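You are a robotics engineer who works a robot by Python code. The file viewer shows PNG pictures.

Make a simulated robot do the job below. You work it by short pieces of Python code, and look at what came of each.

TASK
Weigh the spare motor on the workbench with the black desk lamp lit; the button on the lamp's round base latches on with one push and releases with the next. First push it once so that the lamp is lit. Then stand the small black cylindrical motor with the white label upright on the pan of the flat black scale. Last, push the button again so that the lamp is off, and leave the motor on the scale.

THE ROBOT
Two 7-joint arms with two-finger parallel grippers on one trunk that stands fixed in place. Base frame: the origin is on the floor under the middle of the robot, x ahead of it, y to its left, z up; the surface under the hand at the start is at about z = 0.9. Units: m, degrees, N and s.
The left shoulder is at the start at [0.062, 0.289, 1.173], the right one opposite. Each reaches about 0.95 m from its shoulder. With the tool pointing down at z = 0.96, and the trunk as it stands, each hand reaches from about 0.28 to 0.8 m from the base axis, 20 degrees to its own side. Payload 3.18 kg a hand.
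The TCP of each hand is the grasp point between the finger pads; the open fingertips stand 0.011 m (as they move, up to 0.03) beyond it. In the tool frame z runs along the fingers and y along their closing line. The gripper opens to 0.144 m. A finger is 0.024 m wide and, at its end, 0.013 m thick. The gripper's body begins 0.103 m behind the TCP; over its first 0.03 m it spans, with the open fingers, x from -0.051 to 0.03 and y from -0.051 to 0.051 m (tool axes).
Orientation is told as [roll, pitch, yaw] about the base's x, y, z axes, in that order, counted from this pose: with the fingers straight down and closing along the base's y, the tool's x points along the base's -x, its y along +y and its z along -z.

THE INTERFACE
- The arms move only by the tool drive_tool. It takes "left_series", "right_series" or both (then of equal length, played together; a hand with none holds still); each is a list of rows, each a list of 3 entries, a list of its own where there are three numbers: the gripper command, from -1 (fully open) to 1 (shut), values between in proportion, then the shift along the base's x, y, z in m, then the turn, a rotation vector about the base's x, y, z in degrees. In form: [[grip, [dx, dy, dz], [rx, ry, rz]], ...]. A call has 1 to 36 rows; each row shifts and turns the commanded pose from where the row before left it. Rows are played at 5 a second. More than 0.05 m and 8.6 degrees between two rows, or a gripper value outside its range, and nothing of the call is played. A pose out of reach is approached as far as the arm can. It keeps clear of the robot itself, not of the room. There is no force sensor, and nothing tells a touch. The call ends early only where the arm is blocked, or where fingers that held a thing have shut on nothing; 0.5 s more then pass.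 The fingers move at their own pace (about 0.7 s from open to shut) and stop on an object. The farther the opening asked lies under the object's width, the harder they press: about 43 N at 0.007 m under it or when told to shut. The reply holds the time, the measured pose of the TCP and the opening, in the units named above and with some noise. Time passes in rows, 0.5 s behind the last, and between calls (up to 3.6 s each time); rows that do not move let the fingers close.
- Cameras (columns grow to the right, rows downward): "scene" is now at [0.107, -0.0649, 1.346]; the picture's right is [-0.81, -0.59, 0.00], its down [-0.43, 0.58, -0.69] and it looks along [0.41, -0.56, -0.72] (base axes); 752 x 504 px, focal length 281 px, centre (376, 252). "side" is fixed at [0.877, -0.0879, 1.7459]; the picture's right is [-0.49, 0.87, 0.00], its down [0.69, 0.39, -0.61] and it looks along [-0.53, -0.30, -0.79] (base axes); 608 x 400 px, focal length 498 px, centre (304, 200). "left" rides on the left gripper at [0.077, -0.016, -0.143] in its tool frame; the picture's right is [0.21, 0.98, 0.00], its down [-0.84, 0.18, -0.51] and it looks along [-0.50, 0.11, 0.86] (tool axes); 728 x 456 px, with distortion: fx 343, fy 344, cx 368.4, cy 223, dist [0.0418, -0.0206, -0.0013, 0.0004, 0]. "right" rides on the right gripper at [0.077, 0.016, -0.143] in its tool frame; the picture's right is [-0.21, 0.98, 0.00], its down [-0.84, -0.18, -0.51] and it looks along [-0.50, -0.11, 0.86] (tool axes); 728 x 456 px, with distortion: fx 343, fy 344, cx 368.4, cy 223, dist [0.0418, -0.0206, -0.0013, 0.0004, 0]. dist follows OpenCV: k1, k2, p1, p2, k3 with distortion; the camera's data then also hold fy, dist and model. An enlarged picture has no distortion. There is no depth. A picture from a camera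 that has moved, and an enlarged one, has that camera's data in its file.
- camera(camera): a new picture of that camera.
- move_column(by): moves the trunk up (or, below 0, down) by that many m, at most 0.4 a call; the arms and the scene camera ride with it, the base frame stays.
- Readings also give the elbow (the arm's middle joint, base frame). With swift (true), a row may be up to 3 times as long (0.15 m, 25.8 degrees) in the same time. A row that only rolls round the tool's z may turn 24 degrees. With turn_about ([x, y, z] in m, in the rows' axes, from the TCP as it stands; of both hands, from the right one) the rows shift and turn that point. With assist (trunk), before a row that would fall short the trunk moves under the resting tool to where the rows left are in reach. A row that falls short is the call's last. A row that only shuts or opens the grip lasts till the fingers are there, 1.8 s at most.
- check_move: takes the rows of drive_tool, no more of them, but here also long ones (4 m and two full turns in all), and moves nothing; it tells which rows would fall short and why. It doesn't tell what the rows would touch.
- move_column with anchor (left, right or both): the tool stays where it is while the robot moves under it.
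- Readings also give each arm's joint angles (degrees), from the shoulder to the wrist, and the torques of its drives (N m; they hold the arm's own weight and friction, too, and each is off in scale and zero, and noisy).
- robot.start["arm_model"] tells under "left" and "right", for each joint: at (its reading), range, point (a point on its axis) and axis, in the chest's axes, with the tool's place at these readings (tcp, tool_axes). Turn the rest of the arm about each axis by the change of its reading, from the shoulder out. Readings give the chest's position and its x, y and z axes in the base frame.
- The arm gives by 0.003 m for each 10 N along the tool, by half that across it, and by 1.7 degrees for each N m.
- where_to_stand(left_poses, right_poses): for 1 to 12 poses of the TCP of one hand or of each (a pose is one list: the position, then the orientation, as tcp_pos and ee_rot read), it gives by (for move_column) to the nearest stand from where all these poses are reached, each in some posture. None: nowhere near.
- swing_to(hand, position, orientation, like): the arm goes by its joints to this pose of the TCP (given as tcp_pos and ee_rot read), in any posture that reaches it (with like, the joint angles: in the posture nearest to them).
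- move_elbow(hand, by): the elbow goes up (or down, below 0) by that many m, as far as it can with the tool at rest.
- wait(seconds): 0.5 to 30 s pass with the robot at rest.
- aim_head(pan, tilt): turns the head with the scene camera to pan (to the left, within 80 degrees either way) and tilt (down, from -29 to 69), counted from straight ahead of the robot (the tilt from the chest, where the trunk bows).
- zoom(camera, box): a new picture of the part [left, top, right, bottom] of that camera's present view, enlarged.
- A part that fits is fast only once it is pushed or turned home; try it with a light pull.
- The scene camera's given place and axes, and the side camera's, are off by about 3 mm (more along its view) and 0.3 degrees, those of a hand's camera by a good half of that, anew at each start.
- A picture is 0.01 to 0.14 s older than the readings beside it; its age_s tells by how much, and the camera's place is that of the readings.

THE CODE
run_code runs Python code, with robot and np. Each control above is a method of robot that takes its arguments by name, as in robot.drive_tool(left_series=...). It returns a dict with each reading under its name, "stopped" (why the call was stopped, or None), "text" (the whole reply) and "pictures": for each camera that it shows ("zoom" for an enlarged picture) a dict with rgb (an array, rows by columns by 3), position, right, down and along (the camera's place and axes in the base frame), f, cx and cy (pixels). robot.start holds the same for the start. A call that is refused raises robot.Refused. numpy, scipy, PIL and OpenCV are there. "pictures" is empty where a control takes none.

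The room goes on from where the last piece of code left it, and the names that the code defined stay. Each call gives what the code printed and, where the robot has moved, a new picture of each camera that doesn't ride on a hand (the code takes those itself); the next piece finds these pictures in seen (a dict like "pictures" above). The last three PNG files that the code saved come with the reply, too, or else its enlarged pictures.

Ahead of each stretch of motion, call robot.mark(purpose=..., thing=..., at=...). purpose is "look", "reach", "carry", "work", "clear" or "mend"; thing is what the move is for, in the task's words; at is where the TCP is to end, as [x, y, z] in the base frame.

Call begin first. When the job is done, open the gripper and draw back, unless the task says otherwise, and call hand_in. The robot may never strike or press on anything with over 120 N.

Request:
begin()

```text
The code runs in /workdir/runs/start0.
t: 0.0
left_tcp_pos: [0.4175, -0.0009, 1.1595]
left_ee_rot: [0.0, 0.1, 0.2]
left_opening: 0.1439
left_joint angles: [120.5, 11.2, -82.6, 95.9, -104.3, 122.6, -133.6]
left_joint torques: [19.78, 2.35, 7.51, -4.02, 0.07, -0.01, 0.04]
left_elbow: [0.3854, 0.3259, 1.3414]
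right_tcp_pos: [0.3384, -0.4617, 1.1661]
right_ee_rot: [0.0, 0.1, -0.1]
right_opening: 0.1436
right_joint angles: [1.3, 102.7, 38.3, 119.8, -119.3, 148.4, 160.5]
right_joint torques: [7.4, 16.6, 7.1, -3.86, 0.11, 0.14, -0.14]
right_elbow: [0.0889, -0.6403, 1.2699]
trunk travel left (down, up): [-0.254, 0.115]
chest position: [0.0413, 0.0006, 1.1752]
chest axes: [[0.9982, 0.0, -0.0593], [0.0, 1.0, 0.0], [0.0593, 0.0, 0.9982]]
head pan, tilt: [-53.8, 46.1]
at 0 s; pictures: scene, side
```

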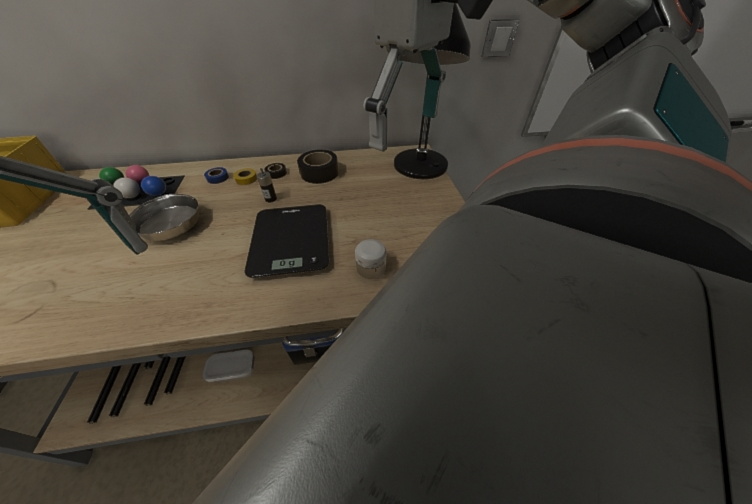

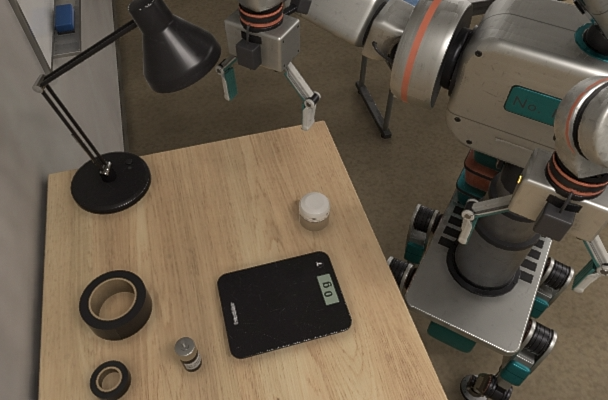

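```python
import numpy as np, cv2
from PIL import Image
print(robot.start.keys())
for k,v in robot.start['pictures'].items():
    print(k,{a:b for a,b in v.items() if a!='rgb'})
print(robot.start['arm_model'])
def save(p,name): Image.fromarray(np.asarray(p['rgb']).astype(np.uint8)).save(name)
z1=robot.zoom(camera='side',box=[60,130,170,225])['pictures']['zoom']; save(z1,'z1.png')
z2=robot.zoom(camera='scene',box=[380,130,460,190])['pictures']['zoom']; save(z2,'z2.png')
r0=robot.camera(camera='right')['pictures']['right']; save(r0,'r0.png')
for p in (z1,z2,r0): print({a:b for a,b in p.items() if a!='rgb'},p['rgb'].shape)
```

```text
dict_keys(['stopped', 'text', 't', 'left_tcp_pos', 'left_ee_rot', 'left_opening', 'left_joint angles', 'left_joint torques', 'left_elbow', 'right_tcp_pos', 'right_ee_rot', 'right_opening', 'right_joint angles', 'right_joint torques', 'right_elbow', 'trunk travel left (down, up)', 'chest position', 'chest axes', 'head pan, tilt', 'pictures', 'arm_model'])
scene {'position': array([ 0.107 , -0.0649,  1.346 ]), 'right': array([-0.8068, -0.5908,  0.    ]), 'down': array([-0.4254,  0.581 , -0.6939]), 'along': array([ 0.4099, -0.5599, -0.7201]), 'f': 281.4, 'cx': 376.0, 'cy': 252.0, 'age_s': 0.083}
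right {'position': array([ 0.2614, -0.4433,  1.3087]), 'right': array([2.124e-01, 9.772e-01, 1.000e-04]), 'down': array([ 0.8421, -0.1831,  0.5073]), 'along': array([ 0.4958, -0.1076, -0.8618]), 'f': 343.0, 'cx': 368.4, 'cy': 223.0, 'fy': 344.0, 'dist': array([ 0.0418, -0.0206, -0.0013,  0.0004,  0.    ]), 'model': 'radial', 'age_s': 0.098}
left {'position': array([ 0.3415, -0.0154,  1.3009]), 'right': array([-0.2102,  0.9776, -0.001 ]), 'down': array([0.8425, 0.1818, 0.5069]), 'along': array([ 0.4958,  0.1057, -0.862 ]), 'f': 343.0, 'cx': 368.4, 'cy': 223.0, 'fy': 344.0, 'dist': array([ 0.0418, -0.0206, -0.0013,  0.0004,  0.    ]), 'model': 'radial', 'age_s': 0.088}
side {'position': array([ 0.877 , -0.0879,  1.7459]), 'right': array([-0.493,  0.87 ,  0.   ]), 'down': array([ 0.6877,  0.3896, -0.6126]), 'along': array([-0.533 , -0.302 , -0.7904]), 'f': 498.2, 'cx': 304.0, 'cy': 200.0, 'age_s': 0.079}
{'left': {'at': [120.48, 11.23, -82.59, 95.86, -104.29, 122.63, -133.63], 'range': [[-66.0, 170.0], [-23.0, 147.0], [-147.0, 147.0], [2.0, 144.0], [-164.0, 164.0], [-164.0, 164.0], [-172.0, 172.0]], 'point': [[0.02, 0.2156, 0.0], [0.02, 0.2886, 0.0], [0.1123, 0.3098, 0.0543], [0.3309, 0.329, 0.1877], [0.359, 0.2258, 0.2207], [0.3622, 0.0002, 0.2566], [0.3654, 0.0001, 0.2017]], 'axis': [[0.0, -1.0, 0.0], [-0.5073, 0.0, 0.8618], [-0.8453, -0.1947, -0.4976], [0.5247, -0.1264, -0.8419], [-0.0141, 0.9875, -0.1571], [0.5951, 0.6001, 0.5346], [-0.0582, 0.0019, 0.9983]], 'slides': [False, False, False, False, False, False, False], 'tcp': [0.3768, -0.0003, 0.006], 'tool_axes': [[-0.9983, -0.0027, -0.0582], [-0.0026, 1.0, -0.002], [0.0582, -0.0019, -0.9983]]}, 'right': {'at': [1.28, 102.73, 38.26, 119.78, -119.28, 148.4, 160.46], 'range': [[-66.0, 170.0], [-23.0, 147.0], [-147.0, 147.0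], [2.0, 144.0], [-164.0, 164.0], [-164.0, 164.0], [-172.0, 172.0]], 'point': [[0.02, -0.2156, 0.0], [0.02, -0.2886, 0.0], [0.0195, -0.3951, 0.024], [0.0424, -0.6394, 0.0996], [0.1265, -0.5989, 0.1614], [0.28, -0.4612, 0.2597], [0.2833, -0.4611, 0.2048]], 'axis': [[0.0, -1.0, 0.0], [-0.9998, 0.0, -0.0223], [-0.0049, -0.9754, 0.2202], [-0.6361, 0.173, 0.7519], [0.6721, 0.6029, 0.4299], [0.3193, 0.8166, -0.4809], [0.0591, 0.0015, -0.9983]], 'slides': [False, False, False, False, False, False, False], 'tcp': [0.2949, -0.4608, 0.0091], 'tool_axes': [[-0.9983, 0.0009, -0.0591], [0.0008, 1.0, 0.0016], [0.0591, 0.0015, -0.9983]]}}
{'position': array([ 0.877 , -0.0879,  1.7459]), 'right': array([-0.493,  0.87 ,  0.   ]), 'down': array([ 0.6877,  0.3896, -0.6126]), 'along': array([-0.533 , -0.302 , -0.7904]), 'f': 2097.8, 'cx': 1099.8, 'cy': 294.7, 'age_s': 0.079} (400, 608, 3)
{'position': array([ 0.107 , -0.0649,  1.346 ]), 'right': array([-0.8068, -0.5908,  0.    ]), 'down': array([-0.4254,  0.581 , -0.6939]), 'along': array([ 0.4099, -0.5599, -0.7201]), 'f': 2363.5, 'cx': 6.4, 'cy': 1024.8, 'age_s': 0.083} (504, 752, 3)
{'position': array([ 0.2614, -0.4433,  1.3087]), 'right': array([2.124e-01, 9.772e-01, 1.000e-04]), 'down': array([ 0.8421, -0.1831,  0.5073]), 'along': array([ 0.4958, -0.1076, -0.8618]), 'f': 343.0, 'cx': 368.4, 'cy': 223.0, 'fy': 344.0, 'dist': array([ 0.0418, -0.0206, -0.0013,  0.0004,  0.    ]), 'model': 'radial', 'age_s': 0.098} (456, 728, 3)
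at 0 s; pictures: z1.png, z2.png, r0.png
```

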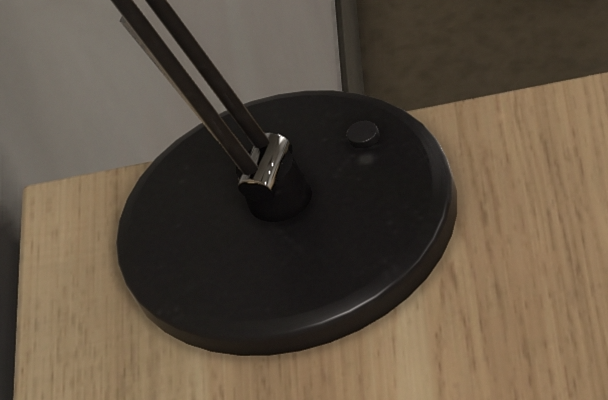

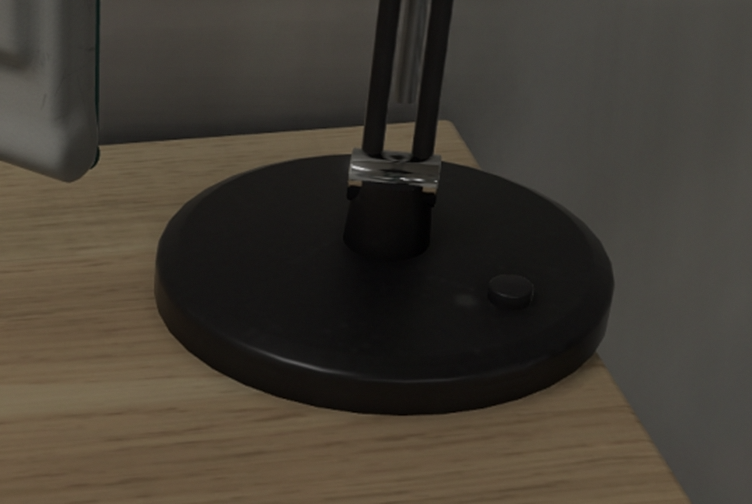

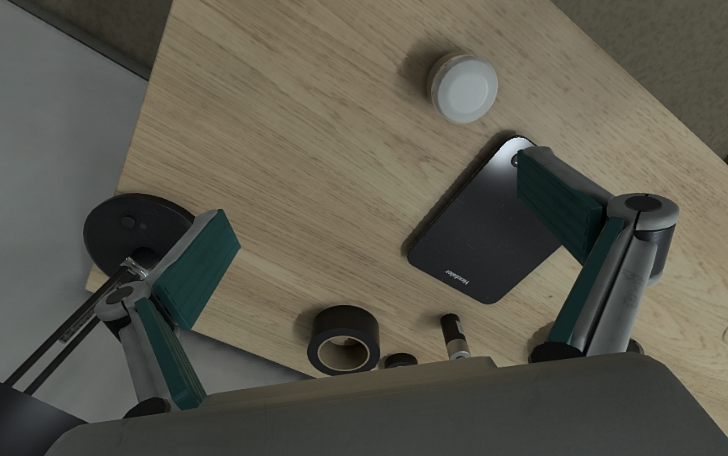

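```python
def ray(p,u,v):
    if 'dist' in p and p.get('dist') is not None:
        K=np.array([[p['f'],0,p['cx']],[0,p.get('fy',p['f']),p['cy']],[0,0,1]])
        x,y=cv2.undistortPoints(np.array([[[u,v]]],float),K,np.array(p['dist'],float))[0,0]
    else:
        x=(u-p['cx'])/p['f']; y=(v-p['cy'])/p.get('fy',p['f'])
    d=np.array(p['along'])+x*np.array(p['right'])+y*np.array(p['down'])
    return np.array(p['position'],float), d/np.linalg.norm(d)
def tri(*obs):
    A=np.zeros((3,3));b=np.zeros(3);rs=[]
    for p,u,v in obs:
        o,d=ray(p,u,v);M=np.eye(3)-np.outer(d,d);A+=M;b+=M@o;rs.append((o,M))
    X=np.linalg.solve(A,b)
    return X,[round(float(np.linalg.norm(M@(X-o))),4) for o,M in rs]
def onz(p,u,v,z):
    o,d=ray(p,u,v);return o+d*(z-o[2])/d[2]
def proj(p,X):
    q=np.array(X,float)-p['position'];c=np.array([q@p['right'],q@p['down'],q@p['along']])
    if 'dist' in p and p.get('dist') is not None:
        K=np.array([[p['f'],0,p['cx']],[0,p.get('fy',p['f']),p['cy']],[0,0,1]])
        return cv2.projectPoints(c.reshape(1,1,3),np.zeros(3),np.zeros(3),K,np.array(p['dist'],float))[0].ravel()
    return np.array([p['cx']+p['f']*c[0]/c[2],p['cy']+p.get('fy',p['f'])*c[1]/c[2]])
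np.set_printoptions(precision=4,suppress=True)
S0=robot.start['pictures']['scene'];D0=robot.start['pictures']['side']
print('button',tri((z1,362,131),(z2,511,286),(r0,127,221)), tri((z1,362,131),(z2,511,286)))
print('table corner',tri((z1,26,186),(z2,449,121)))
z3=robot.zoom(camera='side',box=[150,325,230,385])['pictures']['zoom']; save(z3,'z3.png')
z4=robot.zoom(camera='scene',box=[230,155,310,215])['pictures']['zoom']; save(z4,'z4.png')
z5=robot.zoom(camera='right',box=[410,295,500,370])['pictures']['zoom']; save(z5,'z5.png')
```

```text
button (array([ 0.4178, -0.7962,  0.9212]), [0.0006, 0.0017, 0.0021]) (array([ 0.4189, -0.7955,  0.9225]), [0.0002, 0.0002])
table corner (array([ 0.5232, -0.9465,  0.897 ]), [0.0001, 0.0001])
at 0 s; pictures: z3.png, z4.png, z5.png
```

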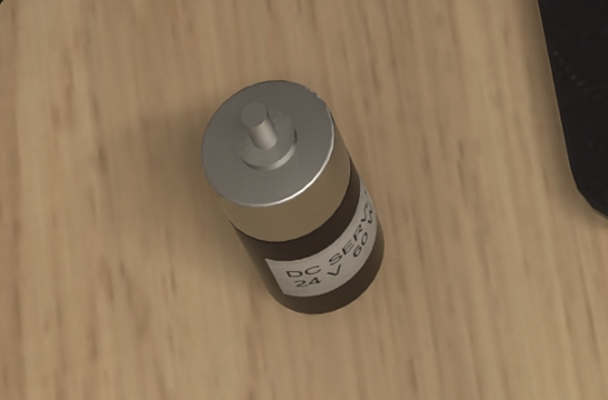

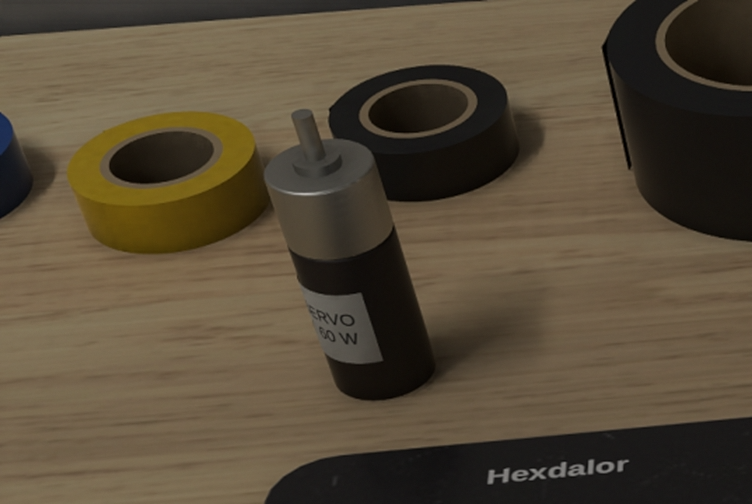

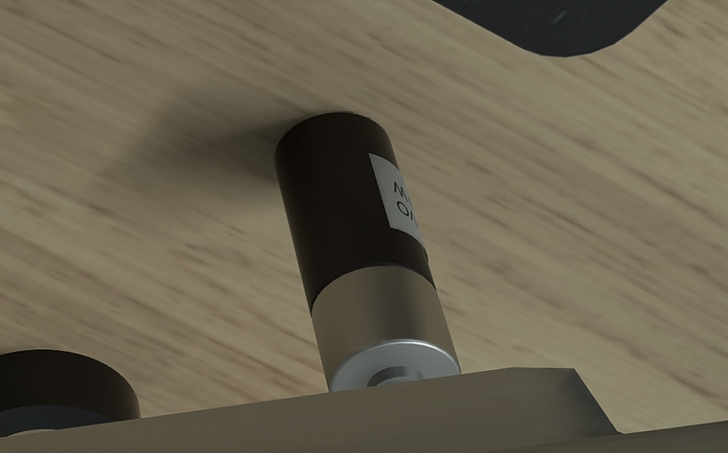

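```python
print('shaft tip',tri((z3,253,113),(z4,301,114)))
print('motor top',tri((z3,268,142),(z4,319,166)))
T=tri((z3,268,142),(z4,319,166))[0]
print('diam',np.linalg.norm(onz(z3,202,150,T[2])-onz(z3,334,135,T[2])), np.linalg.norm(onz(z4,265,174,T[2])-onz(z4,374,159,T[2])))
z6=robot.zoom(camera='side',box=[205,240,365,370])['pictures']['zoom']; save(z6,'z6.png')
z7=robot.zoom(camera='scene',box=[230,195,350,285])['pictures']['zoom']; save(z7,'z7.png')
z8=robot.zoom(camera='scene',box=[330,0,530,190])['pictures']['zoom']; save(z8,'z8.png')
```

```text
shaft tip (array([ 0.7069, -0.4047,  0.9894]), [0.0004, 0.0004])
motor top (array([ 0.7069, -0.4046,  0.972 ]), [0.0008, 0.0008])
diam 0.03136751380978625 0.03136643421592154
at 0 s; pictures: z6.png, z7.png, z8.png
```

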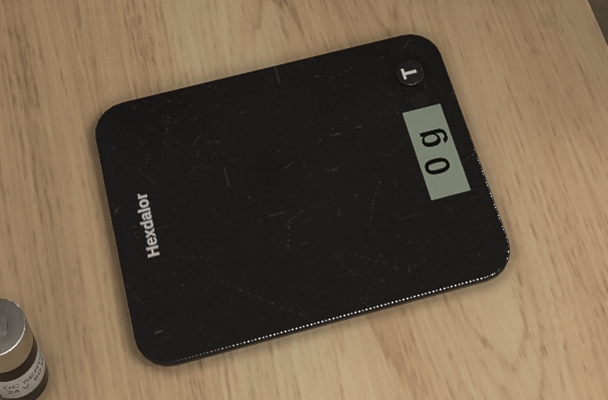

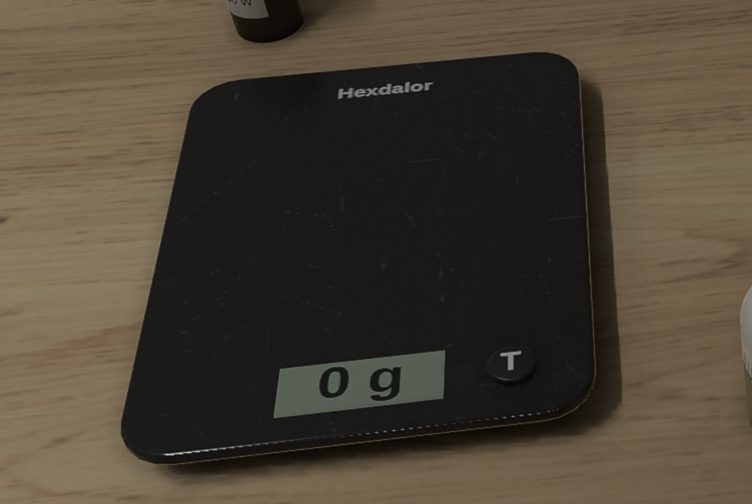

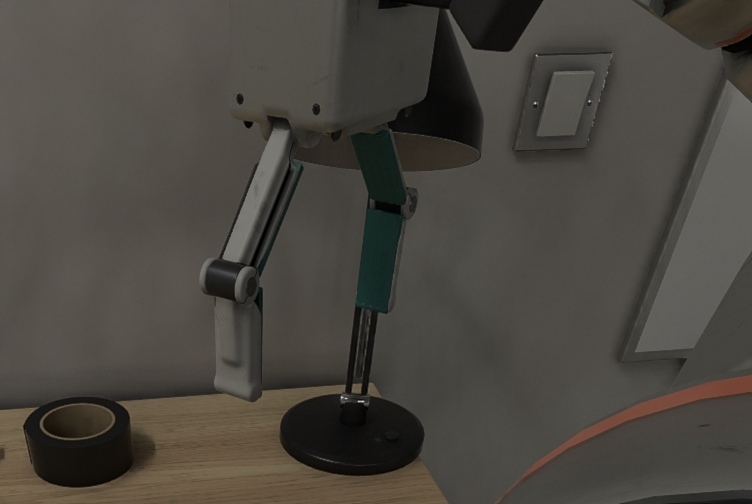

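```python
print('disp',tri((z6,403,113),(z7,445,350)),tri((z6,441,104),(z7,444,398)),tri((z6,471,190),(z7,274,418)),tri((z6,432,200),(z7,280,369)))
print('H',tri((z6,155,256),(z7,339,94)),'r',tri((z6,142,194),(z7,432,84)))
print('T',tri((z6,409,73),(z7,511,360)))
z9=robot.zoom(camera='side',box=[20,0,260,220])['pictures']['zoom']; save(z9,'z9.png')
z10=robot.zoom(camera='right',box=[0,180,300,456])['pictures']['zoom']; save(z10,'z10.png')
l0=robot.camera(camera='left')['pictures']['left']; save(l0,'l0.png')
```

```text
disp (array([ 0.4647, -0.2938,  0.9177]), [0.0009, 0.0009]) (array([ 0.4476, -0.2768,  0.9177]), [0.0012, 0.0012]) (array([ 0.4898, -0.2347,  0.9173]), [0.0012, 0.0012]) (array([ 0.5069, -0.2516,  0.9173]), [0.001, 0.001])
H (array([ 0.6158, -0.3737,  0.9166]), [0.0011, 0.0011]) r (array([ 0.5875, -0.4022,  0.9172]), [0.0012, 0.0012])
T (array([ 0.4395, -0.3033,  0.9202]), [0.0008, 0.0008])
at 0 s; pictures: z9.png, z10.png, l0.png
```

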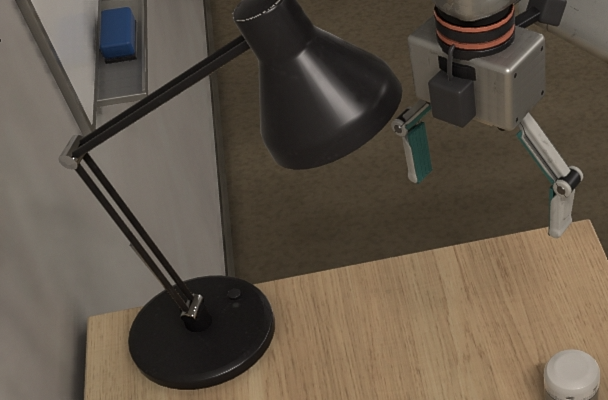

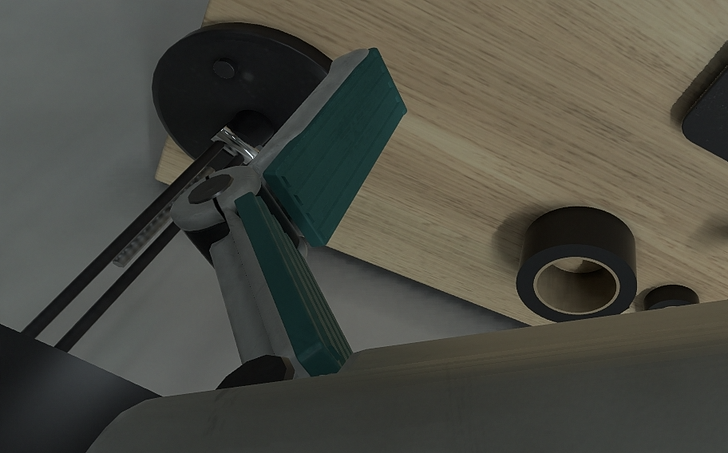

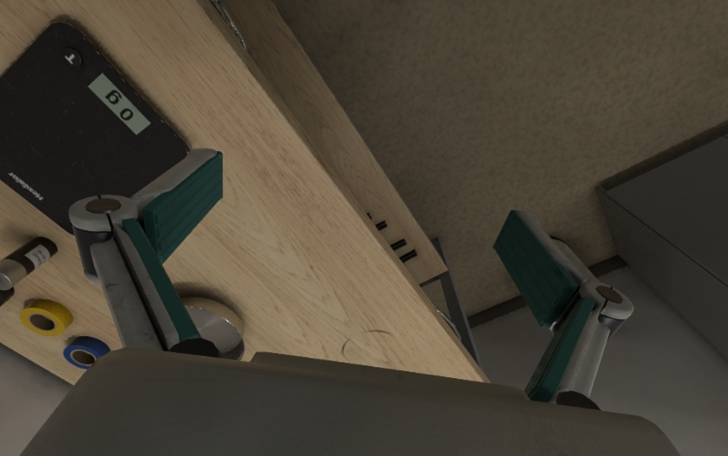

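```python
from scipy.optimize import least_squares
from scipy.spatial.transform import Rotation as Rot
print('joint',tri((z1,265,162),(z2,395,170),(z10,235,143)))
def circ(c,n,r,N=720):
    n=n/np.linalg.norm(n);a=np.cross(n,[1,0,0]);a/=np.linalg.norm(a);b=np.cross(n,a)
    t=np.linspace(0,2*np.pi,N);return c+r*(np.outer(np.cos(t),a)+np.outer(np.sin(t),b))
def projN(p,X):
    q=X-p['position'];z=q@p['along'];return np.c_[p['cx']+p['f']*(q@p['right'])/z,p['cy']+p['f']*(q@p['down'])/z]
def fitc(obs,x0,flat=False):
    def f(x):
        n=np.array([0,0,1.]) if flat else np.array([x[4],x[5],1.]); n/=np.linalg.norm(n)
        out=[]
        for p,pts in obs:
            for u,v in pts:
                o,d=ray(p,u,v);X=o+d*((x[:3]-o)@n)/(d@n)
                C=projN(p,circ(x[:3],n,x[3],3000))
                out.append(np.min(np.linalg.norm(C-[u,v],axis=1))*np.sign(np.linalg.norm(X-x[:3])-x[3]))
        return out
    r=least_squares(f,x0,diff_step=None,x_scale=0.01);return r.x,np.round(r.fun,1)
print(fitc([(z9,[(401,90),(395,115),(370,143),(340,160),(305,169),(280,163)]),(z8,[(481,153),(460,164),(420,169),(350,168),(310,164),(395,133),(430,136),(460,143)])],[0.45,-0.62,1.25,0.07,0,0]))
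z11=robot.zoom(camera='scene',box=[380,0,500,80])['pictures']['zoom']; save(z11,'z11.png')
z12=robot.zoom(camera='side',box=[110,145,150,175])['pictures']['zoom']; 
z13=robot.zoom(camera='scene',box=[420,152,450,174])['pictures']['zoom']; 
z14=robot.zoom(camera='right',box=[105,205,155,240])['pictures']['zoom']; 
def br(p,g=3): return np.clip(np.asarray(p['rgb']).astype(float)*g,0,255).astype(np.uint8)
im=np.zeros((504+456,752+728,3),np.uint8)
im[:400,:608]=br(z12);im[:504,728:]=br(z13);a=br(z14);im[504:504+a.shape[0],:a.shape[1]]=a
Image.fromarray(im).save('btn.png')
```

```text
joint (array([ 0.4724, -0.8027,  0.9462]), [0.0008, 0.0015, 0.002])
(array([ 0.3775, -0.5981,  1.2264,  0.0655,  0.1751, -0.3193]), array([-0.2,  0.3,  0.6, -0.6, -0.8,  0.4,  0.2, -0.3, -0.2, -0.3,  1. ,
        0.5,  0.5, -1.1]))
at 0 s; pictures: z11.png, btn.png
```

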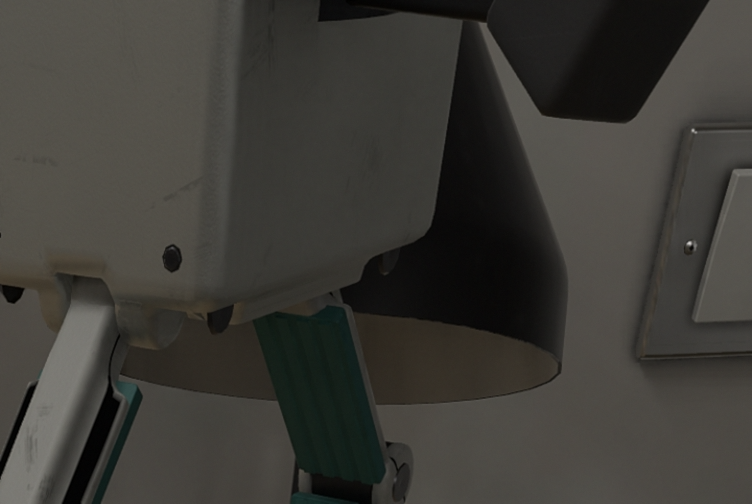

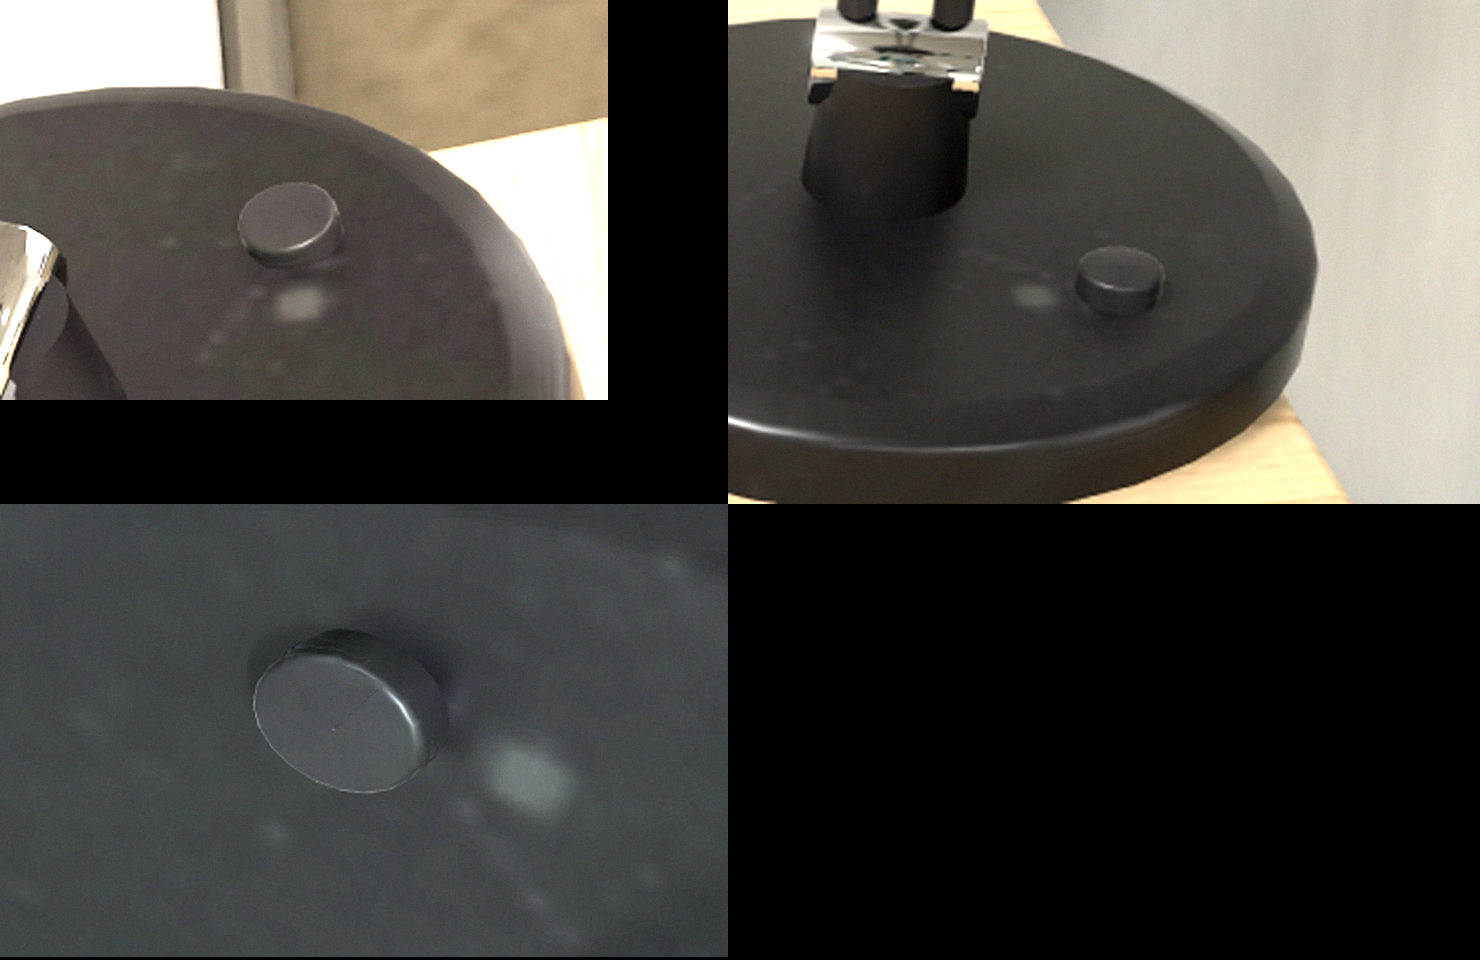

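```python
B,e=tri((z12,287,217),(z13,1121-728,266),(z14,337,724-504));print('button',B,e)
print(tri((z12,287,217),(z13,1121-728,266)),tri((z12,287,217),(z14,337,220)))
print('spot',tri((z12,301,303),(z13,1035-728,295),(z14,528,778-504)))
J=np.array([0.4724,-0.8027,0.9462]);SH=np.array([0.3775,-0.5981,1.2264]);SN=np.array([0.1751,-0.3193,1]);SN/=np.linalg.norm(SN)
dirl=(SH-J)*[1,1,0];dirl/=np.linalg.norm(dirl);nl=np.array([dirl[1],-dirl[0],0])
def onpl(p,u,v):
    o,d=ray(p,u,v);return o+d*((J-o)@nl)/(d@nl)
print('lamp elbow',onpl(z9,72,152),'neck',onpl(z9,245,43),'top',onpl(z9,258,5))
for uv in [(328,121),(49,174),(39,398),(448,398)]: print('table',onz(D0,*uv,0.898))
print('jar',tri((D0,315,205),(S0,370,250),(r0,467,90)))
print('tape',tri((D0,112,299),(S0,317,158)))
print('bowl',onz(S0,163,215,0.94))
print('cart leg',onz(D0,388,135,0),onz(D0,358,85,0))
def R_of(rpy): return Rot.from_euler('xyz',rpy,degrees=True)
for tilt in (0,30,45,60,75):
    print(tilt,robot.where_to_stand(left_poses=[[0.707,-0.405,0.95,0,-tilt,-47]])['text'])
r=robot.check_move(right_series=[[1,[-0.08,0,-0.15],[0,-30,0]]]);print(r)
```

```text
button [ 0.4185 -0.7955  0.9219] [0.0006, 0.0011, 0.0016]
(array([ 0.4192, -0.7954,  0.9228]), [0.0001, 0.0001]) (array([ 0.418 , -0.7969,  0.9198]), [0.0007, 0.0007])
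spot (array([ 0.4298, -0.7839,  0.9176]), [0.0006, 0.0009, 0.0014])
lamp elbow [ 0.4931 -0.8473  1.1707] neck [ 0.4052 -0.6577  1.3014] top [ 0.3964 -0.6389  1.3376]
table [ 0.0627 -0.4816  0.898 ]
table [ 0.5231 -0.9461  0.898 ]
table [ 0.8791 -0.5881  0.898 ]
table [ 0.5472 -0.0024  0.898 ]
jar (array([ 0.3415, -0.3645,  0.9551]), [0.002, 0.0015, 0.0025])
tape (array([ 0.696 , -0.5789,  0.947 ]), [0.0006, 0.0006])
bowl [ 0.802 -0.187  0.94 ]
cart leg [-0.8575 -0.5945  0.    ] [-1.1277 -0.8886  0.    ]
0 by: None
30 by: None
45 by: None
60 by: None
75 by: None
{'stopped': None, 'text': 'right hand would fall short: row 1 (row 1: joint 4 at its end (1 is at the shoulder); short by 0.076 m and 14.0 degrees; the last pose is in reach with the trunk moved by -0.15 m; with assist the robot looks for a place from which the rows are in reach)', 'right hand would fall short': 'row 1 (row 1: joint 4 at its end (1 is at the shoulder); short by 0.076 m and 14.0 degrees; the last pose is in reach with the trunk moved by -0.15 m; with assist the robot looks for a place from which the rows are in reach)', 'pictures': {}}
at 0 s; pictures: scene, side
```

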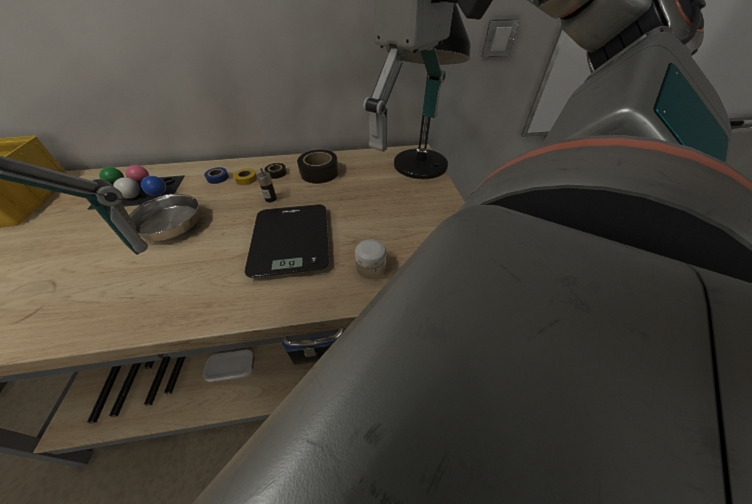

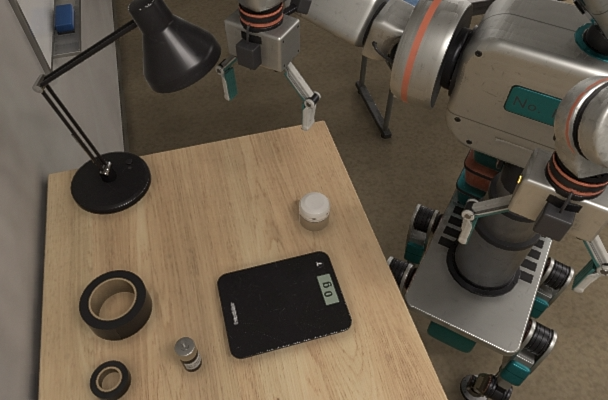

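```python
AM=robot.start['arm_model']
CP=np.array(robot.start['chest position']);CA=np.array(robot.start['chest axes']).T
def fk(q,hand='right',cp=None,ca=None):
    cp=CP if cp is None else cp; ca=CA if ca is None else ca
    m=AM[hand];R=np.eye(3);t=np.zeros(3);pts=[];axs=[]
    for i in range(7):
        p=np.array(m['point'][i]);a=np.array(m['axis'][i]);a=a/np.linalg.norm(a)
        pts.append(R@p+t);axs.append(R@a)
        Ri=cv2.Rodrigues(a*np.radians(q[i]-m['at'][i]))[0]
        t=R@(p-Ri@p)+t;R=R@Ri
    tcp=R@np.array(m['tcp'])+t;Rt=R@np.array(m['tool_axes']).T
    return cp+ca@tcp,ca@Rt,np.array(pts)@ca.T+cp,np.array(axs)@ca.T
q0=np.array(robot.start['right_joint angles'])
print(fk(q0))
for tilt in (80,90):
    print(tilt,robot.where_to_stand(left_poses=[[0.707,-0.405,0.95,0,-tilt,-47]])['text'])
for tilt in (0,20,40,60):
    for yaw in (0,-30,30):
        print(tilt,yaw,robot.where_to_stand(right_poses=[[0.707,-0.405,0.95,0,-tilt,yaw]])['text'],robot.where_to_stand(right_poses=[[0.55,-0.335,0.97,0,-tilt,yaw]])['text'],robot.where_to_stand(right_poses=[[0.418,-0.796,0.945,0,-tilt,yaw]])['text'])
z15=robot.zoom(camera='side',box=[190,0,520,200])['pictures']['zoom']; save(z15,'z15.png')
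for X in fk(q0)[2]: print(proj(z15,X))
```

```text
(array([ 0.3362, -0.4602,  1.1669]), array([[-1.    ,  0.0013,  0.001 ],
       [ 0.0013,  1.    ,  0.0016],
       [-0.001 ,  0.0016, -1.    ]]), array([[ 0.0613, -0.215 ,  1.174 ],
       [ 0.0613, -0.288 ,  1.174 ],
       [ 0.0622, -0.3945,  1.1979],
       [ 0.0895, -0.6388,  1.2719],
       [ 0.177 , -0.5983,  1.3287],
       [ 0.3359, -0.4606,  1.418 ],
       [ 0.336 , -0.4605,  1.363 ]]), array([[ 0.    , -1.    ,  0.    ],
       [-0.9993,  0.    ,  0.0367],
       [ 0.0081, -0.9756,  0.2196],
       [-0.5912,  0.1725,  0.7878],
       [ 0.6958,  0.6031,  0.3901],
       [ 0.2906,  0.8167, -0.4985],
       [ 0.001 ,  0.0016, -1.    ]]))
80 by: None
90 by: None
0 0 by: -0.2 by: 0.0 by: -0.1
0 -30 by: -0.2 by: 0.0 by: -0.1
0 30 by: -0.2 by: 0.0 by: -0.1
20 0 by: -0.1 by: 0.0 by: -0.1
20 -30 by: -0.1 by: 0.0 by: 0.0
20 30 by: -0.1 by: 0.0 by: -0.1
40 0 by: 0.0 by: 0.0 by: 0.0
40 -30 by: 0.0 by: 0.0 by: 0.0
40 30 by: 0.0 by: 0.0 by: -0.1
60 0 by: 0.0 by: 0.0 by: 0.0
60 -30 by: 0.0 by: 0.0 by: 0.0
60 30 by: 0.0 by: 0.0 by: -0.1
[499.3148 110.3594]
[431.0315  88.8044]
[339.0501  39.4237]
[122.9767 -76.6589]
[103.9658 -86.4475]
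[130.0464 -71.4976]
[135.0287  -0.2574]
at 0 s; pictures: scene, side, z15.png
```

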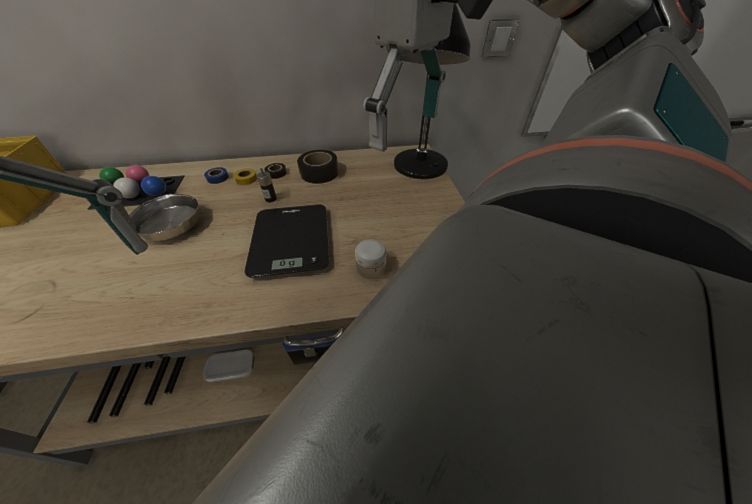

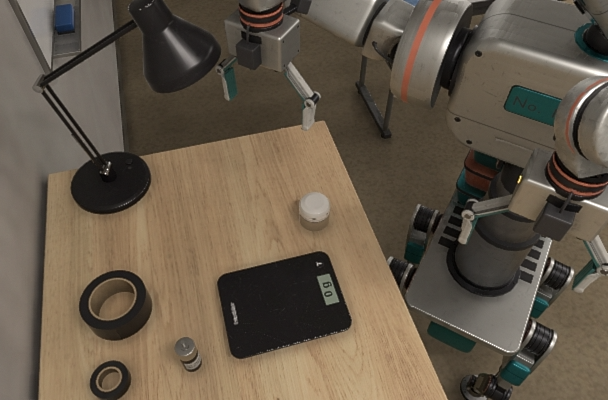

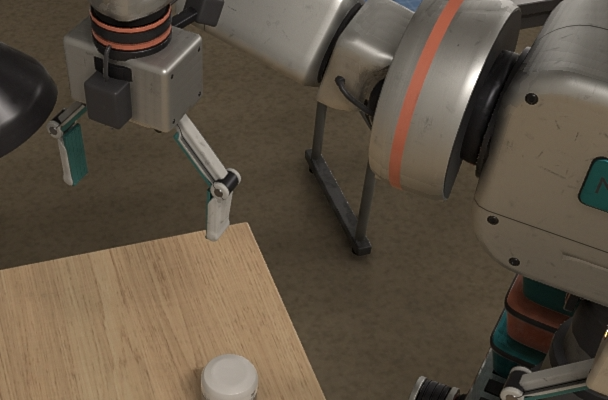

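```python
PL=np.array(robot.start['left_tcp_pos']);PR=np.array(robot.start['right_tcp_pos'])
for tilt in (45,60,75):
    rv=R_of([0,-tilt,-47]).as_rotvec(degrees=True)
    print('L',tilt,robot.check_move(left_series=[[-1,list(np.array([0.707,-0.405,0.95])-PL),list(rv)]])['text'])
for tilt in (0,20,40):
    rv=R_of([0,-tilt,0]).as_rotvec(degrees=True)
    print('R motor',tilt,robot.check_move(right_series=[[-1,list(np.array([0.707,-0.405,0.95])-PR),list(rv)]])['text'])
    print('R btn',tilt,robot.check_move(right_series=[[-1,list(np.array([0.418,-0.796,0.945])-PR),list(rv)]])['text'])
zz=robot.zoom(camera='scene',box=[500,0,752,170])['pictures']['zoom']; save(zz,'zz.png')
zz2=robot.zoom(camera='side',box=[440,60,608,310])['pictures']['zoom']; save(zz2,'zz2.png')
for X in fk(q0)[2]: print(proj(zz,X))
print([proj(zz2,X) for X in fk(robot.start['left_joint angles'],'left')[2]],zz2['f'])
```

```text
L 45 left hand would fall short: row 1 (row 1: the arm would meet the robot's body; short by 0.221 m and 26.0 degrees; no clear posture reaches the last pose from here; with assist the robot looks for a place from which the rows are in reach)
L 60 left hand would fall short: row 1 (row 1: the arm would meet the robot's body; short by 0.141 m and 20.0 degrees; no clear posture reaches the last pose from here; with assist the robot looks for a place from which the rows are in reach)
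L 75 left hand would fall short: row 1 (row 1: the arm would meet the robot's body; short by 0.099 m and 16.0 degrees; no clear posture reaches the last pose from here; with assist the robot looks for a place from which the rows are in reach)
R motor 0 right hand would fall short: row 1 (row 1: joint 1, 2 at its end (1 is at the shoulder); short by 0.013 m and 0.0 degrees; another posture of the arm reaches the last pose; with assist the robot looks for a place from which the rows are in reach)
R btn 0 every row is in reach
R motor 20 right hand would fall short: row 1 (row 1: joint 1, 7 at its end (1 is at the shoulder); short by 0.281 m and 13.0 degrees; another posture of the arm reaches the last pose; with assist the robot looks for a place from which the rows are in reach)
R btn 20 every row is in reach
R motor 40 right hand would fall short: row 1 (row 1: joint 1, 7 at its end (1 is at the shoulder); short by 0.316 m and 30.0 degrees; another posture of the arm reaches the last pose; with assist the robot looks for a place from which the rows are in reach)
R btn 40 every row is in reach
[191.1617 974.632 ]
[249.1577 780.3793]
[343.3876 533.9501]
[439.1142 123.7078]
[272.323  -57.5131]
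[-207.366  -446.8491]
[-228.0498 -185.8757]
[array([790.197 , 131.5743]), array([874.7722, 158.2722]), array([947.5876, 200.6983]), array([1182.7132,  345.4285]), array([1018.3744,  278.7187]), array([621.4971,  99.5844]), array([580.1692, 160.7183])] 797.2
at 0 s; pictures: scene, side, zz.png, zz2.png
```

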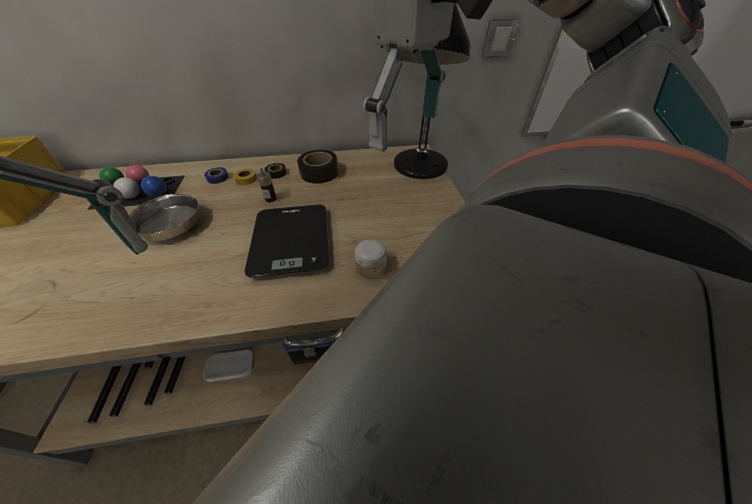

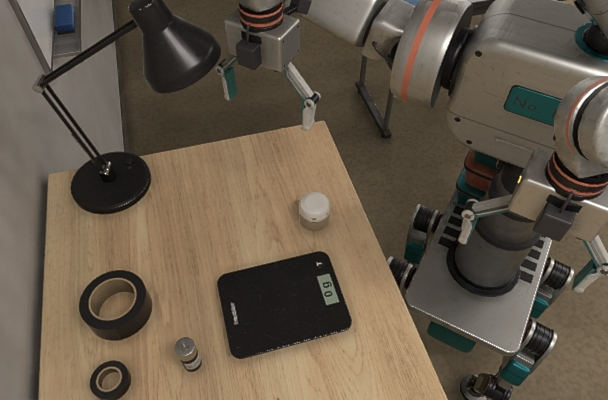

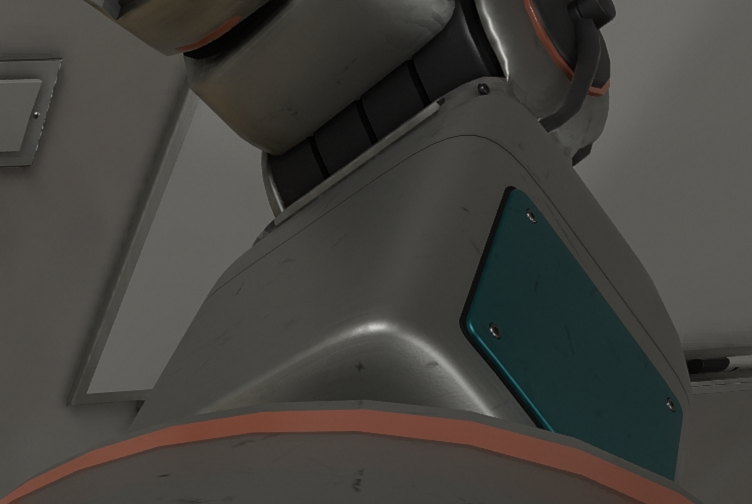

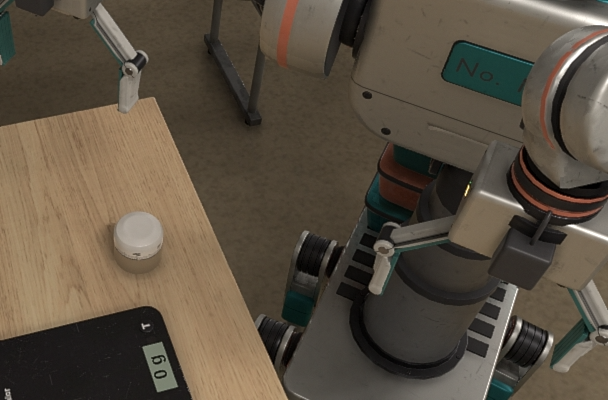

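```python
def seg(a,b,n=25): return np.linspace(a,b,n)
shade=np.vstack([circ(SH+SN*h,SN,r,40) for h,r in [(0,.066),(.015,.066),(.03,.06),(.05,.047),(.07,.034),(.09,.03),(.11,.03),(.125,.025)]])
LE=np.array([0.4931,-0.8473,1.1707]);LN=np.array([0.4052,-0.6577,1.3014])
larm=np.vstack([seg(J,LE)+s*nl for s in(-.015,.015)]+[seg(LE,LN)+s*nl for s in(-.015,.015)])
UP=np.array([0,0,1.])
jar=np.vstack([circ(np.array([0.3415,-0.3645,0.957]),UP,r,20) for r in(.001,.02,.034)])
tape=circ(np.array([0.696,-0.579,0.948]),UP,.055,30)
bowl=circ(np.array([0.802,-0.187,0.945]),UP,.085,30)
OBS={'shade':shade,'larm':larm,'jar':jar,'tape':tape,'bowl':bowl}
def dseg(P,a,b):
    d=b-a;t=np.clip((P-a)@d/(d@d+1e-12),0,1);return np.linalg.norm(P-a-np.outer(t,d),axis=1).min()
def caps(q,op=0.0,cp=None,ca=None):
    p,R,pts,ax=fk(q,'right',cp,ca);L=lambda *v:p+R@np.array(v)
    C={'upper':(pts[2],pts[3],.075),'elbow':(pts[3]-.04*ax[3],pts[3]+.04*ax[3],.06),'fore':(pts[4]-.08*ax[4],pts[5],.065),'wrist':(pts[5],L(0,0,-.18),.06),
       'cam':(L(.05,.016,-.16),L(.085,.016,-.155),.028)}
    for i,(x,y) in enumerate([(-.04,-.04),(-.04,.04),(.02,-.04),(.02,.04)]): C['body%d'%i]=(L(x,y,-.113),L(x,y,-.17),.016)
    for s in(-1,1):
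        C['f%d'%s]=(L(0,s*(op/2+.007),.015),L(0,s*(op/2+.012),-.04),.014);C['k%d'%s]=(L(0,s*(op/2+.012),-.04),L(0,s*.03,-.1),.016)
    return C
def clear(q,op=0.0,cp=None,ca=None):
    C=caps(q,op,cp,ca);out={}
    for k,P in OBS.items():
        out[k]=min((round(dseg(P,a,b)-r,3),n) for n,(a,b,r) in C.items())
    best=(9,'')
    for n,(a,b,r) in C.items():
        if n[0] in 'fk' and n!='fore': continue
        X=seg(a,b,8);du=np.maximum(0,(0.545-(X[:,0]-X[:,1]))/1.414);dv=np.maximum(0,(-0.421-(X[:,0]+X[:,1]))/1.414)
        best=min(best,(round(float(np.sqrt(du**2+dv**2+np.maximum(X[:,2]-.9,0)**2).min()-r),3),n))
    out['table']=best
    return {k:(float(v[0]),v[1]) for k,v in out.items()}
RT0=np.diag([-1.,1,-1]);RNG=np.array(AM['right']['range'])
def jac(q,cp=None,ca=None):
    p,R,pts,ax=fk(q,'right',cp,ca);Jm=np.vstack([np.cross(ax,p-pts).T,ax.T]);Je=np.zeros(7);Je[:3]=np.cross(ax[:3],pts[3]-pts[:3])[:,2]
    return p,R,pts,Jm,Je
def ik(q,P,Rw,ez=None,it=60,cp=None,ca=None):
    q=np.array(q,float);Rg=Rw.as_matrix()@RT0
    for _ in range(it):
        p,R,pts,Jm,Je=jac(q,cp,ca);e=np.r_[P-p,Rot.from_matrix(Rg@R.T).as_rotvec()]
        if ez is not None: Jm=np.vstack([Jm,Je]);e=np.r_[e,ez-pts[3][2]]
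        if np.abs(e).max()<1e-4:break
        dq=Jm.T@np.linalg.solve(Jm@Jm.T+1e-5*np.eye(len(e)),e);m=np.abs(dq).max()
        q+=np.degrees(dq*min(1,.15/m))
    return q,np.abs(e).max()
qs=np.array([30,55,30,100,-100,80,100.])
for name,P,oris in [('btn',[0.41,-0.796,0.955],[(30,0),(35,-20),(40,0)]),('motor',[0.707,-0.405,0.955],[(30,0),(30,-20),(45,-20),(45,-35),(60,-20)]),('scale',[0.55,-0.335,0.975],[(30,-20),(45,-20),(45,-35)])]:
  for tilt,yaw in oris:
    for ez in (1.0,1.05,1.1,1.15):
        q,e=ik(qs,np.array(P),R_of([0,-tilt,yaw]),ez);c=clear(q)
        print(name,tilt,yaw,ez,np.round(q),round(e,3),np.round(fk(q)[2][3],2),{k:v for k,v in c.items() if v[0]<.09})
```

```text
btn 30 0 1.0 [  -2.   58.   52.   86. -159.  123.  108.] 0.0 [ 0.06 -0.61  1.  ] {'larm': (0.028, 'f-1'), 'table': (0.036, 'elbow')}
btn 30 0 1.05 [ -23.   65.   57.   86. -136.  105.  122.] 0.0 [ 0.02 -0.63  1.05] {'larm': (0.028, 'f-1')}
btn 30 0 1.1 [ -46.   70.   66.   86. -120.   91.  130.] 0.0 [-0.01 -0.64  1.1 ] {'larm': (0.028, 'f-1')}
btn 30 0 1.15 [ -73.   72.   81.   86. -105.   78.  134.] 0.0 [-0.02 -0.64  1.15] {'larm': (0.028, 'f-1')}
btn 35 -20 1.0 [ -17.   56.   56.   98. -153.  104.  144.] 0.0 [ 0.01 -0.61  1.  ] {'shade': (0.063, 'fore'), 'larm': (0.028, 'f1'), 'table': (0.059, 'elbow')}
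btn 35 -20 1.05 [ -35.   62.   62.   98. -138.   91.  155.] 0.0 [-0.02 -0.62  1.05] {'shade': (0.063, 'fore'), 'larm': (0.028, 'f1')}
btn 35 -20 1.1 [ -55.   66.   70.   98. -127.   79.  163.] 0.0 [-0.04 -0.63  1.1 ] {'shade': (0.063, 'fore'), 'larm': (0.028, 'f1')}
btn 35 -20 1.15 [ -76.   68.   82.   98. -116.   67.  169.] 0.0 [-0.04 -0.64  1.15] {'shade': (0.063, 'fore'), 'larm': (0.028, 'f1')}
btn 40 0 1.0 [ -17.   56.   60.   89. -138.  102.  119.] 0.0 [ 0.01 -0.61  1.  ] {'larm': (0.026, 'f-1'), 'table': (0.059, 'elbow')}
btn 40 0 1.05 [ -36.   61.   64.   89. -120.   87.  127.] 0.0 [-0.02 -0.62  1.05] {'larm': (0.026, 'f-1')}
btn 40 0 1.1 [ -56.   65.   71.   89. -106.   74.  132.] 0.0 [-0.04 -0.63  1.1 ] {'larm': (0.026, 'f-1')}
btn 40 0 1.15 [-77.  67.  81.  89. -93.  63. 134.] 0.0 [-0.05 -0.64  1.15] {'larm': (0.026, 'f-1')}
motor 30 0 1.0 [  52.   37.  -23.   92. -179.  118.  159.] 0.0 [ 0.31 -0.5   1.  ] {'jar': (0.014, 'elbow'), 'table': (0.014, 'elbow')}
motor 30 0 1.05 [  60.   47.  -40.   92. -161.  105.  174.] 0.0 [ 0.3  -0.54  1.05] {'shade': (0.082, 'fore'), 'jar': (0.078, 'elbow'), 'table': (0.056, 'elbow')}
motor 30 0 1.1 [  72.   53.  -59.   92. -147.   94.  185.] 0.0 [ 0.29 -0.56  1.1 ] {'shade': (0.045, 'elbow')}
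motor 30 0 1.15 [  86.   56.  -80.   92. -136.   83.  194.] 0.0 [ 0.29 -0.57  1.15] {'shade': (-0.002, 'elbow')}
motor 30 -20 1.0 [  55.   33.  -26.   92. -196.  128.  173.] 0.0 [ 0.32 -0.48  1.  ] {'jar': (-0.009, 'elbow'), 'table': (0.014, 'elbow')}
motor 30 -20 1.05 [  63.   43.  -44.   92. -176.  116.  190.] 0.0 [ 0.32 -0.52  1.05] {'jar': (0.057, 'elbow'), 'table': (0.056, 'elbow')}
motor 30 -20 1.1 [  74.   48.  -61.   92. -161.  105.  203.] 0.0 [ 0.31 -0.54  1.1 ] {'shade': (0.048, 'elbow')}
motor 30 -20 1.15 [  87.   51.  -81.   92. -149.   95.  213.] 0.0 [ 0.31 -0.55  1.15] {'shade': (-0.002, 'elbow')}
motor 45 -20 1.0 [  50.   42.  -36.  103. -190.  108.  196.] 0.0 [ 0.28 -0.52  1.  ] {'jar': (0.048, 'fore'), 'table': (0.008, 'elbow')}
motor 45 -20 1.05 [  60.   50.  -51.  103. -179.  101.  209.] 0.0 [ 0.28 -0.55  1.05] {'jar': (0.088, 'fore'), 'table': (0.053, 'elbow')}
motor 45 -20 1.1 [  73.   54.  -69.  103. -170.   94.  220.] 0.0 [ 0.29 -0.57  1.1 ] {'shade': (0.044, 'elbow'), 'table': (0.076, 'cam')}
motor 45 -20 1.15 [  87.   56.  -88.  103. -163.   86.  231.] 0.0 [ 0.29 -0.57  1.15] {'shade': (-0.003, 'elbow'), 'table': (0.076, 'cam')}
motor 45 -35 1.0 [  54.   36.  -39.   99. -207.  123.  200.] 0.0 [ 0.31 -0.49  1.  ] {'jar': (0.011, 'elbow'), 'table': (0.009, 'elbow')}
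motor 45 -35 1.05 [  64.   43.  -55.   99. -193.  117.  213.] 0.0 [ 0.32 -0.52  1.05] {'jar': (0.061, 'elbow'), 'table': (0.054, 'elbow')}
motor 45 -35 1.1 [  75.   47.  -72.   99. -182.  110.  226.] 0.0 [ 0.32 -0.54  1.1 ] {'shade': (0.049, 'elbow'), 'table': (0.076, 'cam')}
motor 45 -35 1.15 [  88.   49.  -89.   99. -171.  102.  237.] 0.0 [ 0.32 -0.54  1.15] {'shade': (-0.0, 'elbow'), 'table': (0.076, 'cam')}
motor 60 -20 1.0 [  46.   48.  -44.  110. -198.   94.  215.] 0.0 [ 0.25 -0.54  1.  ] {'jar': (0.033, 'fore'), 'table': (0.005, 'elbow')}
motor 60 -20 1.05 [  58.   54.  -60.  110. -192.   91.  227.] 0.0 [ 0.26 -0.57  1.05] {'jar': (0.061, 'fore'), 'table': (0.031, 'cam')}
motor 60 -20 1.1 [  73.   57.  -79.  110. -188.   87.  237.] 0.0 [ 0.27 -0.58  1.1 ] {'shade': (0.045, 'elbow'), 'jar': (0.082, 'fore'), 'table': (0.031, 'cam')}
motor 60 -20 1.15 [  88.   57.  -99.  110. -183.   83.  248.] 0.0 [ 0.28 -0.58  1.15] {'shade': (-0.002, 'elbow'), 'table': (0.031, 'cam')}
scale 30 -20 1.0 [  49.   43.  -32.  127. -210.  162.  172.] 0.0 [ 0.28 -0.52  1.  ] {'jar': (0.05, 'fore'), 'table': (0.009, 'elbow')}
scale 30 -20 1.05 [  58.   51.  -44.  127. -186.  142.  197.] 0.0 [ 0.28 -0.56  1.05] {'table': (0.054, 'elbow')}
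scale 30 -20 1.1 [  70.   56.  -59.  127. -170.  128.  213.] 0.0 [ 0.27 -0.58  1.1 ] {'shade': (0.046, 'elbow')}
scale 30 -20 1.15 [  85.   59.  -77.  127. -159.  116.  225.] 0.0 [ 0.27 -0.59  1.15] {'shade': (0.005, 'elbow')}
scale 45 -20 1.0 [  46.   48.  -39.  136. -208.  142.  194.] 0.0 [ 0.25 -0.55  1.  ] {'jar': (0.044, 'fore'), 'table': (0.006, 'elbow')}
scale 45 -20 1.05 [  56.   55.  -52.  136. -196.  132.  210.] 0.0 [ 0.26 -0.57  1.05] {'jar': (0.078, 'fore'), 'table': (0.053, 'elbow')}
scale 45 -20 1.1 [  70.   59.  -68.  136. -186.  124.  223.] 0.0 [ 0.26 -0.58  1.1 ] {'shade': (0.048, 'elbow'), 'jar': (0.079, 'cam')}
scale 45 -20 1.15 [  86.   61.  -86.  136. -177.  115.  235.] 0.0 [ 0.26 -0.59  1.15] {'shade': (0.005, 'elbow'), 'jar': (0.079, 'cam')}
scale 45 -35 1.0 [  52.   42.  -46.  131. -251.  183.  168.] 0.029 [ 0.29 -0.51  1.  ] {'jar': (0.025, 'fore'), 'table': (0.007, 'elbow')}
scale 45 -35 1.05 [  62.   47.  -59.  131. -224.  164.  197.] 0.0 [ 0.3  -0.54  1.05] {'jar': (0.065, 'fore'), 'table': (0.053, 'elbow')}
scale 45 -35 1.1 [  74.   51.  -72.  131. -203.  148.  219.] 0.0 [ 0.3  -0.55  1.1 ] {'shade': (0.046, 'elbow')}
scale 45 -35 1.15 [  87.   52.  -87.  131. -188.  136.  235.] 0.0 [ 0.31 -0.56  1.15] {'shade': (-0.003, 'elbow')}
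at 0 s; pictures: none, as the robot has not moved
```

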